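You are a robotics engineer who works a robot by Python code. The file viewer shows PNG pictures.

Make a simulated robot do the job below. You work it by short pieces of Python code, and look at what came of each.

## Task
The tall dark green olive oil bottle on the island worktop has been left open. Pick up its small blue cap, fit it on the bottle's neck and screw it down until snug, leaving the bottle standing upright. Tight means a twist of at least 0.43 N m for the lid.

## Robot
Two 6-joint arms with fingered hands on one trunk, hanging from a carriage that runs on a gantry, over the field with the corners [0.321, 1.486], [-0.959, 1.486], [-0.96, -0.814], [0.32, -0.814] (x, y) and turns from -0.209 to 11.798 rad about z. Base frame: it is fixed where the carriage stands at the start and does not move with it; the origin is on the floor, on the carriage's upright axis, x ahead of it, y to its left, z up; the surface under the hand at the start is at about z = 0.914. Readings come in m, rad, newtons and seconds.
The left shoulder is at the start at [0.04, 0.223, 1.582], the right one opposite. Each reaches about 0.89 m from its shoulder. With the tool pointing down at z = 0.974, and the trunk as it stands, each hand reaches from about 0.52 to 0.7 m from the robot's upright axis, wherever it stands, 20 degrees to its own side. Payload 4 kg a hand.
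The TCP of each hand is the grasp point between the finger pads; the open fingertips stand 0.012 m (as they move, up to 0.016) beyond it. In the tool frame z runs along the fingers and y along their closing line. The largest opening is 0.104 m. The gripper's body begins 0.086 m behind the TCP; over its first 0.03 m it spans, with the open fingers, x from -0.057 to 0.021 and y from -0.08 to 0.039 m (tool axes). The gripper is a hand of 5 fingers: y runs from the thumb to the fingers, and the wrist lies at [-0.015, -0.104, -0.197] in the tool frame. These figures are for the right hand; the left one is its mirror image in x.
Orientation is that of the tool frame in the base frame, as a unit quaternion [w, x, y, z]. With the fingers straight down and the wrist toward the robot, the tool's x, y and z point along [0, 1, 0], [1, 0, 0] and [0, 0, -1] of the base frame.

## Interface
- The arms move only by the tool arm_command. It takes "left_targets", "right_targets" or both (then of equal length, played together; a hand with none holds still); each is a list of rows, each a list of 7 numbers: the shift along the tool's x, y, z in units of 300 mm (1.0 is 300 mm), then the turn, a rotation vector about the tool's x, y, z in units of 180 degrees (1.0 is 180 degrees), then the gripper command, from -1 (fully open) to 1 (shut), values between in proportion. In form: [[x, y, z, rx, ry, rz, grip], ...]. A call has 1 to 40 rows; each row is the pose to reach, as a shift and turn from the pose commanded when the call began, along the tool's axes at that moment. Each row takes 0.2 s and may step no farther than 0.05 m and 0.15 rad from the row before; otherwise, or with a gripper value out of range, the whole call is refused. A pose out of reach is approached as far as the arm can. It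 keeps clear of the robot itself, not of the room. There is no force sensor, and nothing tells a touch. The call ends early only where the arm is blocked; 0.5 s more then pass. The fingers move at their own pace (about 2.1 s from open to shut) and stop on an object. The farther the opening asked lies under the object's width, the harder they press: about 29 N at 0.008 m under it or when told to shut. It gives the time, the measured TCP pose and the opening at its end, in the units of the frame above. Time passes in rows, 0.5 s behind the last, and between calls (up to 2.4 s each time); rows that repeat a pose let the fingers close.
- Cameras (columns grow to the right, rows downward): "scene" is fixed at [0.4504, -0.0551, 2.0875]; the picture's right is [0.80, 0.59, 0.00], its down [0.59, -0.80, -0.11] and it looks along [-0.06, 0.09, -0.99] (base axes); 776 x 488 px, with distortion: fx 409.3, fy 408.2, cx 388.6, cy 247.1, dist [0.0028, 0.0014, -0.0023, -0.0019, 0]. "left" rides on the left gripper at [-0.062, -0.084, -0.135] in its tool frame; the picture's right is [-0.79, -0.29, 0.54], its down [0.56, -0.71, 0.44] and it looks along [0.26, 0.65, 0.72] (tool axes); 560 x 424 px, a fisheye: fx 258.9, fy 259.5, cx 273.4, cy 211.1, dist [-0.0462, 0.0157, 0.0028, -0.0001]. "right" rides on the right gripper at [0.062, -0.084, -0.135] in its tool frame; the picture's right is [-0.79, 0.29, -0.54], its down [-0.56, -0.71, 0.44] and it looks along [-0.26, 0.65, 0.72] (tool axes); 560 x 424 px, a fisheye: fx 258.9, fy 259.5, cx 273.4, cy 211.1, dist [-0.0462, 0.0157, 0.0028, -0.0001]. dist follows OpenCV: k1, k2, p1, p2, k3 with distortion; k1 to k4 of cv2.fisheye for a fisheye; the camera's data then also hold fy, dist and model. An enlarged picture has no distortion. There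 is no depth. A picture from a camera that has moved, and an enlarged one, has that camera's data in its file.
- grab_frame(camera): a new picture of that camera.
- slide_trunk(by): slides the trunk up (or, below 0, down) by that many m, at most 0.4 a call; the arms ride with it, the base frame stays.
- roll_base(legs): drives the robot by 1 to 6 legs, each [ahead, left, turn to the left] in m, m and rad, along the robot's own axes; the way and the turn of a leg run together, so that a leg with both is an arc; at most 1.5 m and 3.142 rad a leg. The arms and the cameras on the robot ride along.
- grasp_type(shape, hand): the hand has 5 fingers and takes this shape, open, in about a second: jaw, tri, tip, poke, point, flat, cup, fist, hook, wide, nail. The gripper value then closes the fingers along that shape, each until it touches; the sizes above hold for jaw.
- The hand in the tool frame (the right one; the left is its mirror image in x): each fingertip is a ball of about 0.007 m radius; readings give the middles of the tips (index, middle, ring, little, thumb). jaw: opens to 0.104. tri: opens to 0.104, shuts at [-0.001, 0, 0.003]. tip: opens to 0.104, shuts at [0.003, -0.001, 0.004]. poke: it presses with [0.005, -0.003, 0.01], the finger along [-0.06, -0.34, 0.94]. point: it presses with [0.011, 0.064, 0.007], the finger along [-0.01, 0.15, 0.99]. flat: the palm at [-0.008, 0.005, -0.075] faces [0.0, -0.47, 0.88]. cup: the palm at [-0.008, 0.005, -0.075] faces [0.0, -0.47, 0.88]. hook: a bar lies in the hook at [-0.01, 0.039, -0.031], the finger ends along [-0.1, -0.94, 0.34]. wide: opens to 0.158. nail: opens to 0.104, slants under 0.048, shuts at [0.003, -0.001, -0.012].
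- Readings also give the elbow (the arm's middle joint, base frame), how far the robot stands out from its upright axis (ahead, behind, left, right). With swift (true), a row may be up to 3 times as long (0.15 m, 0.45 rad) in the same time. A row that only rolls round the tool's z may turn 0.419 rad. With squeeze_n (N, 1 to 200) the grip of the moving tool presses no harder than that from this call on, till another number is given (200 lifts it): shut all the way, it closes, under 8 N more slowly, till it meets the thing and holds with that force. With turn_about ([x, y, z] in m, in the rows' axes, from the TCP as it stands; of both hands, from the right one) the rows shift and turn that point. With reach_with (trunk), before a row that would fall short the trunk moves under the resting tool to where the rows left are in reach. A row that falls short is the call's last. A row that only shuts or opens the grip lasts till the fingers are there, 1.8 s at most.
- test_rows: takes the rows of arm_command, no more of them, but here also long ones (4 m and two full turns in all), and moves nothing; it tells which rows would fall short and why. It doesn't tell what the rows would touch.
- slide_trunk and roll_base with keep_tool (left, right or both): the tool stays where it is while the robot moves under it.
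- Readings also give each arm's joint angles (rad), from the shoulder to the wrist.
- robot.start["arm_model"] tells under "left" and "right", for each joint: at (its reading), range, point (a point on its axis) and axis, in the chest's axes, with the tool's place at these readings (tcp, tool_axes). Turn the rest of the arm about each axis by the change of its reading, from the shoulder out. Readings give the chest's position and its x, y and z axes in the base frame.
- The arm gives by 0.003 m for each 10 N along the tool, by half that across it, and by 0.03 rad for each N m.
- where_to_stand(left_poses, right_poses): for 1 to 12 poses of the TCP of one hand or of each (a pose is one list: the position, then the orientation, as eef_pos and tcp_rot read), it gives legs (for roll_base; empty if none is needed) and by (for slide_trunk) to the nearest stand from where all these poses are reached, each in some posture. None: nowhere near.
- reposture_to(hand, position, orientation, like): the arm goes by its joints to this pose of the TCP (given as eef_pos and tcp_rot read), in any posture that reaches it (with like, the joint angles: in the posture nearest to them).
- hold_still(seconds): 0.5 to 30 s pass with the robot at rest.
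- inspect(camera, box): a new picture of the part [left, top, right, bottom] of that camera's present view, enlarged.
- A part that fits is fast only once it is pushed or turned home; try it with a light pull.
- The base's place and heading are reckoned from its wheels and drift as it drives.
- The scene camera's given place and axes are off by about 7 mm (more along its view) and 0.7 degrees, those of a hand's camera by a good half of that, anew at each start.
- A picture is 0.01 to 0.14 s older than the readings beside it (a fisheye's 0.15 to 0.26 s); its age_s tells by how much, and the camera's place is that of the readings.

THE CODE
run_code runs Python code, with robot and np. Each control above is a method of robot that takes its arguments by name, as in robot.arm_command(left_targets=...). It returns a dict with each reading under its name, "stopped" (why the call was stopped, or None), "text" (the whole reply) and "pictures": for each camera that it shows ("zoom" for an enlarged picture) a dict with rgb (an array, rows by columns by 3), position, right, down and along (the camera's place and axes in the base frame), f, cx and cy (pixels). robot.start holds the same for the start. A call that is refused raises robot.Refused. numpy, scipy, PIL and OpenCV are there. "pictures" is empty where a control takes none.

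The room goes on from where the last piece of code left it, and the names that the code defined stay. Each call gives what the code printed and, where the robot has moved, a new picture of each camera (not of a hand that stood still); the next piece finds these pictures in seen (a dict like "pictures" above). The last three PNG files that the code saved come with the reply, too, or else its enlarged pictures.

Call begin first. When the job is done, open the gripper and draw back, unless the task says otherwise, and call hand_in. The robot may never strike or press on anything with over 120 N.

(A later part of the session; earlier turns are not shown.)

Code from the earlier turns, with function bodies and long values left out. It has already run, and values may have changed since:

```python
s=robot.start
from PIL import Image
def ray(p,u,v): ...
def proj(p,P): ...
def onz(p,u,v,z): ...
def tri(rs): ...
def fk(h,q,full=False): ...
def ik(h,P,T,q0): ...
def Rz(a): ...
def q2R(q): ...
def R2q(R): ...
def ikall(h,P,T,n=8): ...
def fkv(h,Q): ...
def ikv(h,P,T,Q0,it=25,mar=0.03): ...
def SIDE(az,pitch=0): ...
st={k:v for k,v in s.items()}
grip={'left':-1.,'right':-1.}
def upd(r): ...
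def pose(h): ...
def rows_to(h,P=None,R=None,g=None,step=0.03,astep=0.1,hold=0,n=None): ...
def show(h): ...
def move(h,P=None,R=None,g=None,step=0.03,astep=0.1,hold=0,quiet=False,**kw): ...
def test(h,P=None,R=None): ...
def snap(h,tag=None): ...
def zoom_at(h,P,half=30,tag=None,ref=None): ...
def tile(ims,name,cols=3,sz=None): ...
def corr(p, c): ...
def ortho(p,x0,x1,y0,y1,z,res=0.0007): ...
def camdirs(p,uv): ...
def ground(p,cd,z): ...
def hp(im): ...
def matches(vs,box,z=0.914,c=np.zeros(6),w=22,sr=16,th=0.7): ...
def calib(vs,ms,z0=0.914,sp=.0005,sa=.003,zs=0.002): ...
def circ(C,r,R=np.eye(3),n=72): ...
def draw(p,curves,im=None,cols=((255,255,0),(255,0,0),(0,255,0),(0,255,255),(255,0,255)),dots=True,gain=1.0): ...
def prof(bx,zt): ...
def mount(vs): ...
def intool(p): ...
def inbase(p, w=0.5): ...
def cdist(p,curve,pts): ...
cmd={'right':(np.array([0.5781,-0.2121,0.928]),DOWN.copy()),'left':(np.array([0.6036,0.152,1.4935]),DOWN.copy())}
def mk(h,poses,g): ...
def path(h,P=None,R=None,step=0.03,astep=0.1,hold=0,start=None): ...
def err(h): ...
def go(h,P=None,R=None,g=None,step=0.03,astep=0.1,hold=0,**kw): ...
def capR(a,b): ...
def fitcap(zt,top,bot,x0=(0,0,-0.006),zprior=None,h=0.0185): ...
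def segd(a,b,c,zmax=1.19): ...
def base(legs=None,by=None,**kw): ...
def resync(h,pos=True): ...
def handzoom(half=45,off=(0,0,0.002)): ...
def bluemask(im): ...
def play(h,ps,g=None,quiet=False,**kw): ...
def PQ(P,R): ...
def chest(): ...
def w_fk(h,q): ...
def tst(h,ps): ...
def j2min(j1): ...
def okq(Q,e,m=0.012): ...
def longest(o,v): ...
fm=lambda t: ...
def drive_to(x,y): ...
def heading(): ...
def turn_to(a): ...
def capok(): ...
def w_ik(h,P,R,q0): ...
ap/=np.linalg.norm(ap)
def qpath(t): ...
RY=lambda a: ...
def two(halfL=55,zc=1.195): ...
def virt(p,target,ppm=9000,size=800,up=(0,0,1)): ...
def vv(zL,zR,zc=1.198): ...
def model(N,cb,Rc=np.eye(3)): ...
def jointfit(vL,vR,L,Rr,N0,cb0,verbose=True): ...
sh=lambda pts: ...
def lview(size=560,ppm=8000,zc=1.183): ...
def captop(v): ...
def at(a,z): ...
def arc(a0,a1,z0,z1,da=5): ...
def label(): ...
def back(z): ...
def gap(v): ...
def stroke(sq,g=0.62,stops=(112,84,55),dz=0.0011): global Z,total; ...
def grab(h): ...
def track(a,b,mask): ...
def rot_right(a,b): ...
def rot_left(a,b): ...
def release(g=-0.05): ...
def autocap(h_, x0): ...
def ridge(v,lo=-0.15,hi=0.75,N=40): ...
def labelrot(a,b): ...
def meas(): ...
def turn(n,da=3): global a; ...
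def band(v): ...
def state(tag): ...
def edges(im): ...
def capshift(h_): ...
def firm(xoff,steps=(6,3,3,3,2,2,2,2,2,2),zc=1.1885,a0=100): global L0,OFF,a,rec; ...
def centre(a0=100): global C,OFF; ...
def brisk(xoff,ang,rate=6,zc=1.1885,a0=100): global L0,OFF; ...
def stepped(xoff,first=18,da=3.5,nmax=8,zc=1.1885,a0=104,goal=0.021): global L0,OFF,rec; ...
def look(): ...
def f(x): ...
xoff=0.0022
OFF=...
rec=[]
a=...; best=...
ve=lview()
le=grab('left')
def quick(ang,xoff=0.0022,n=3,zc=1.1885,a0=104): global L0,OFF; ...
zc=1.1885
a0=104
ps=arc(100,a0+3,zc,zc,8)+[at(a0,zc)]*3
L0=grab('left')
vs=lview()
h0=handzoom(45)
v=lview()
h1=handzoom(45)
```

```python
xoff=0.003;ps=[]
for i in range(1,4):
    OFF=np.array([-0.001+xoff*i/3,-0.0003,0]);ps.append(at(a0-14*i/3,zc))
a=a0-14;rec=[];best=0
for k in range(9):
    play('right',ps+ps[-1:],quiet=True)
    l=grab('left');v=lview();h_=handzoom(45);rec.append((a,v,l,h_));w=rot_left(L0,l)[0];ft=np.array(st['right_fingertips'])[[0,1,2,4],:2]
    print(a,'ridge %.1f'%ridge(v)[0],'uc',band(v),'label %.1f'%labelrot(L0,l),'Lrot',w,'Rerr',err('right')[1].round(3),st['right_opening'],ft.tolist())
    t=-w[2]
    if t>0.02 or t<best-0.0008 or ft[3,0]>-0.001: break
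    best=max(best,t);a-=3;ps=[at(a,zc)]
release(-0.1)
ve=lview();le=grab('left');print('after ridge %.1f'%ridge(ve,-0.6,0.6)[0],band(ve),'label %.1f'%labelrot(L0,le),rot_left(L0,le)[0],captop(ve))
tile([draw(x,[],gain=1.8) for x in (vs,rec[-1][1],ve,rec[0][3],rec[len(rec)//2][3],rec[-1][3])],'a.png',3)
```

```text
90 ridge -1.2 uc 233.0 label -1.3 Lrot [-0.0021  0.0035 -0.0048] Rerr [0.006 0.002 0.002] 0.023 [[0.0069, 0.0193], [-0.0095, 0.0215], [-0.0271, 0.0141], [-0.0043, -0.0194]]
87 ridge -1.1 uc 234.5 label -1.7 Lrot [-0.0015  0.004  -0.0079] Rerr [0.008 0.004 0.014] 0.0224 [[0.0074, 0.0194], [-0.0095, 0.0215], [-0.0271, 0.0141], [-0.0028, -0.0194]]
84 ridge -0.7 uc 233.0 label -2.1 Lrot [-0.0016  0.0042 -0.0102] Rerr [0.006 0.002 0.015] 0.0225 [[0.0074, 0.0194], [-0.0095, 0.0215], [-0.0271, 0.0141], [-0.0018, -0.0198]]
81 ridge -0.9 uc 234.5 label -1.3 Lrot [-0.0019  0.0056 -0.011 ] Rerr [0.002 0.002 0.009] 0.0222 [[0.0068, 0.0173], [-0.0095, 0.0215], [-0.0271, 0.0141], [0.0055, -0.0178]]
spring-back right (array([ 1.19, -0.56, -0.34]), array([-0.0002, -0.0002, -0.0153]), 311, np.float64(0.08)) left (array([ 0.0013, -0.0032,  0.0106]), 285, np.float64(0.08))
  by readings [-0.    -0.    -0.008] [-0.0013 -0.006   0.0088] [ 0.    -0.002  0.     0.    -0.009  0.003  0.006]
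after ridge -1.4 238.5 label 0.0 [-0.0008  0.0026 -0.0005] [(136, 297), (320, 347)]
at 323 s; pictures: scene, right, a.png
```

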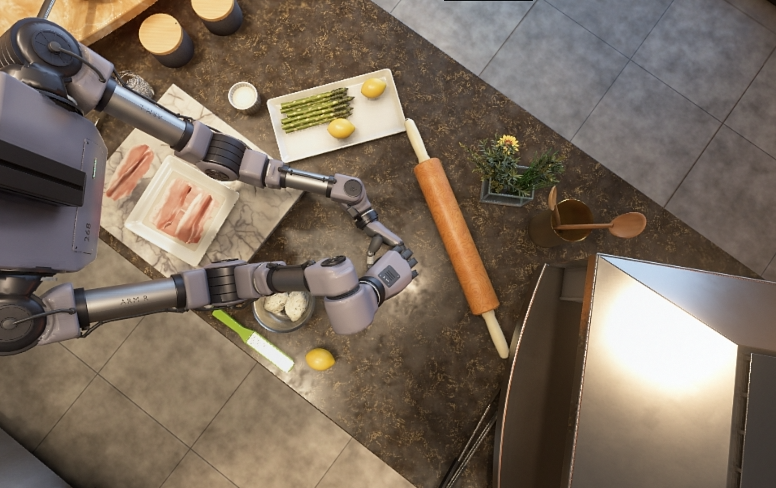

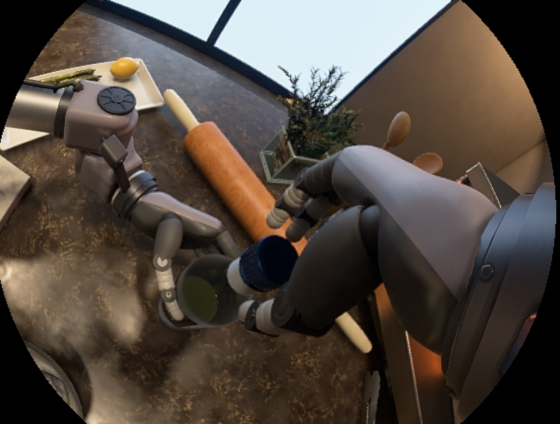

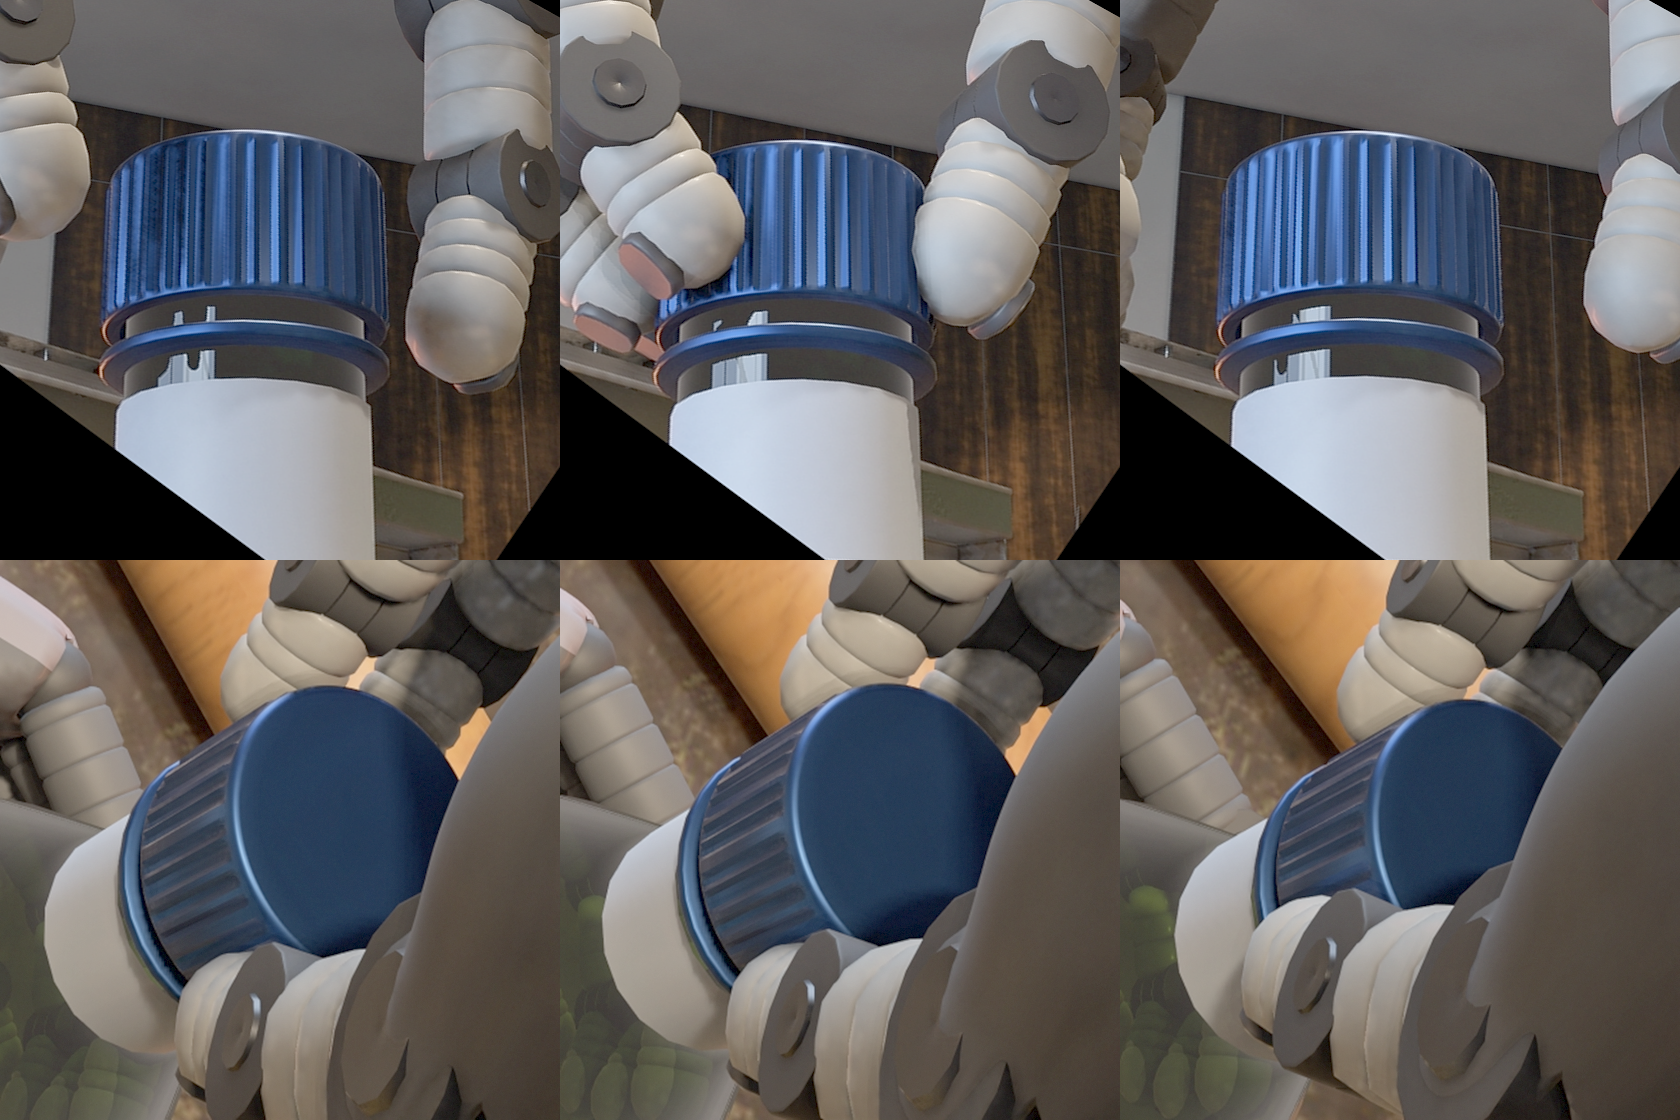

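```python
go('right',g=-0.6,hold=2,quiet=True)
go('right',cmd['right'][0]+[0,0,0.042],step=0.01)
ps=path('right',[0.47,-0.11,1.235],RY(70),step=0.02);ps+=path('right',[0.50,-0.19,1.225],RY(60),step=0.02,start=ps[-1],hold=1)
t=tst('right',ps);assert 'every row' in t,t
play('right',ps)
go('right',g=-1,hold=1,quiet=True)
go('left',g=1,hold=4,squeeze_n=6,quiet=True)
go('left',g=1,hold=4,squeeze_n=2,quiet=True)
go('left',g=-1,hold=6)
upd(robot.hold_still(seconds=1))
zs=robot.inspect(camera='scene',box=[340,225,440,310])['pictures']['zoom'];Image.fromarray(zs['rgb']).save('b.png')
```

```text
right cmd [ 0.4201 -0.0196  1.2305] err mm [-1.7  0.8 -0.9] rad [0.002 0.002 0.001] open 0.0801 q [0.88, -0.222, 0.0, 1.468, 0.253, -1.827, -0.538] t 326.0
right cmd [ 0.5   -0.19   1.225] err mm [-1.2  1.9 -0.6] rad [ 0.008 -0.002 -0.   ] open 0.0801 q [0.73, 0.197, 0.0, 1.735, 0.476, -1.838, -0.244] t 328.9
left cmd [ 0.4245 -0.0249  1.053 ] err mm [-0.8 -0.2 -1.9] rad [-0.001  0.001 -0.004] open 0.0991 q [0.585, -0.237, 0.0, 0.853, 1.407, -0.787, -0.148] t 340.1
at 341 s; pictures: scene, right, left, b.png
```

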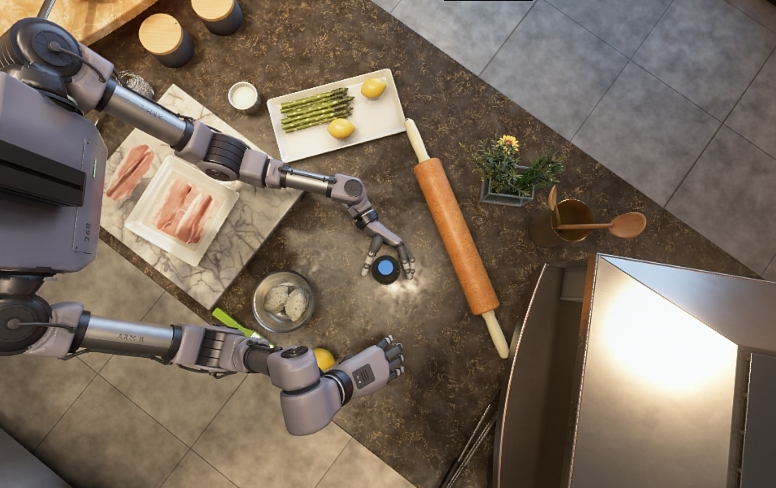

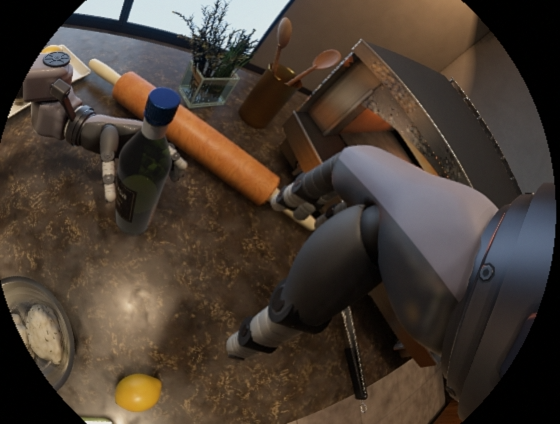

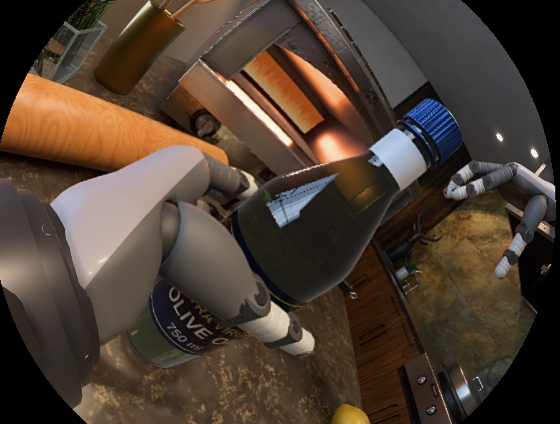

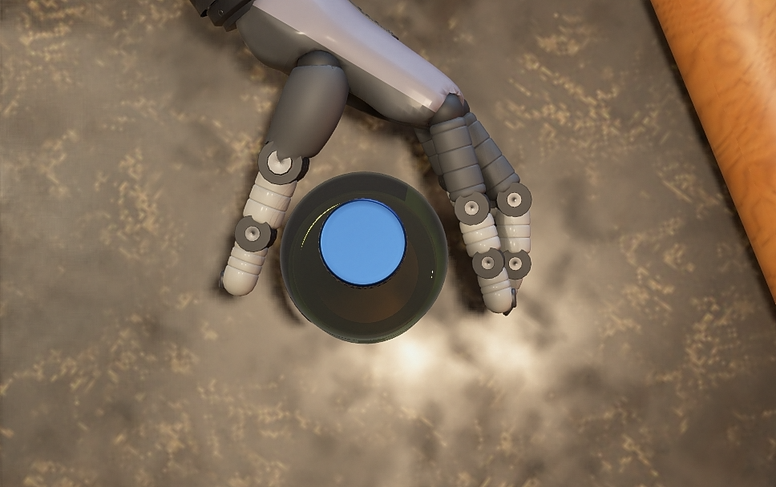

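```python
P0,R0=cmd['left']
ps=path('left',P0-0.08*ap-0.002*R0[:,1],step=0.012);ps+=path('left',P0-0.15*ap+[0,0,0.07],step=0.02,start=ps[-1],hold=2)
t=tst('left',ps);assert 'every row' in t,t
play('left',ps)
upd(robot.hold_still(seconds=2))
gl=grab('left');gr=grab('right');bn=np.array([0.416,-0.018])
z1_=zoom_at('left',[*bn,1.175],28,ref=gl);z2_=zoom_at('right',[*bn,1.06],105,ref=gr)
tile([draw(virt(inbase(z1_),[*bn,1.175],8000,560),[],gain=1.7),draw(virt(inbase(z2_),[*bn,1.06],1800,560),[],gain=1.7)],'a.png',2)
sn=robot.grab_frame(camera='scene')['pictures']['scene']
tile([s['pictures']['scene']['rgb'],sn['rgb']],'b.png',2)
```

```text
left cmd [0.3406 0.0995 1.123 ] err mm [-0.6  0.2  0.5] rad [ 0.001  0.003 -0.006] open 0.0991 q [0.469, 0.003, 0.0, 1.311, 1.356, -0.977, 0.251] t 346.1
at 349 s; pictures: scene, left, a.png, b.png
```

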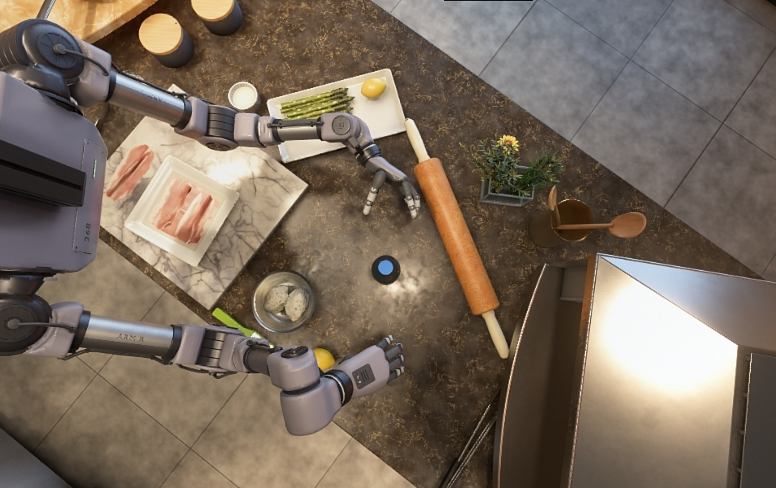

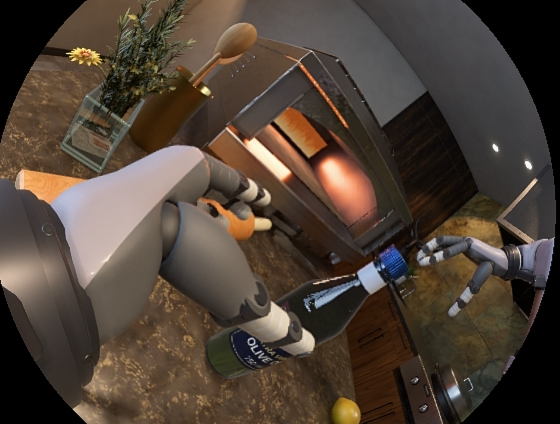

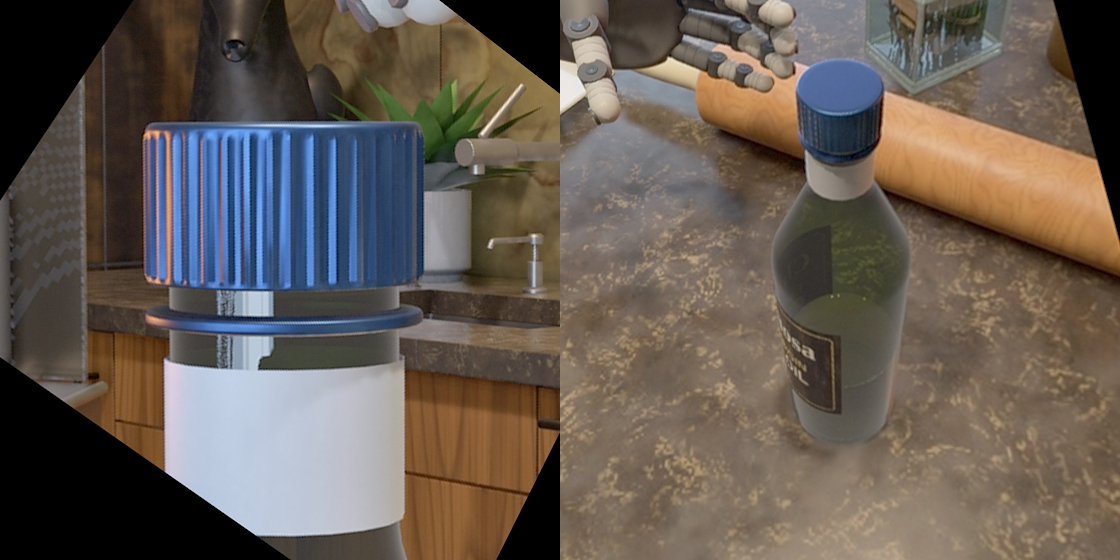

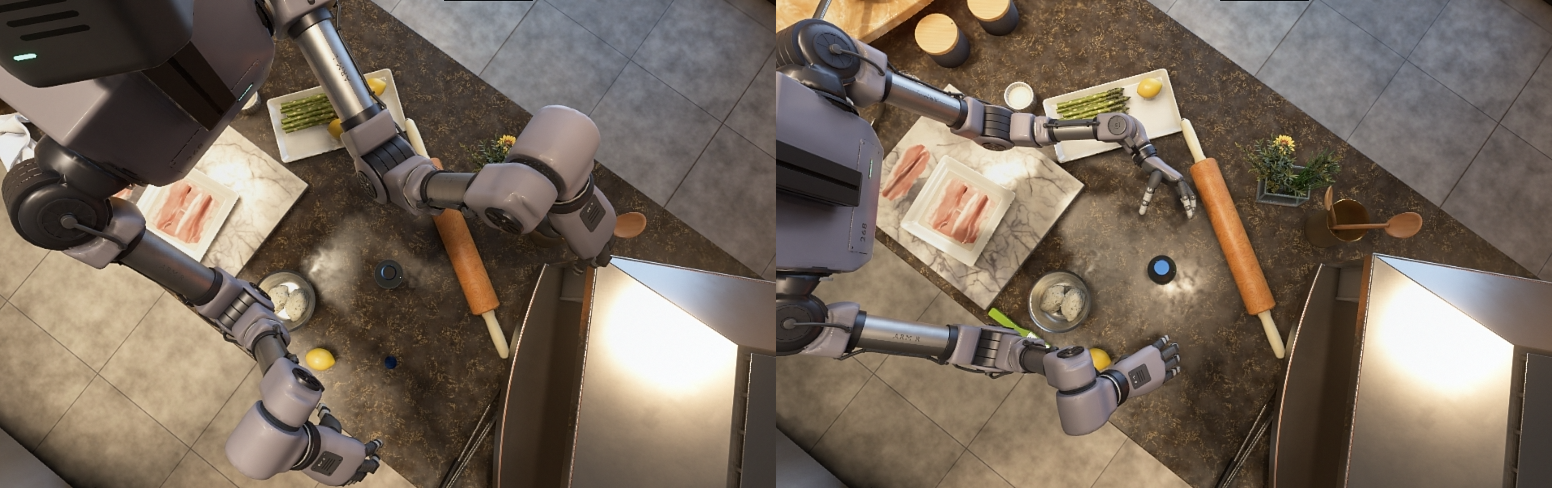

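Request:
hand_in()

```text
Handed in.
```

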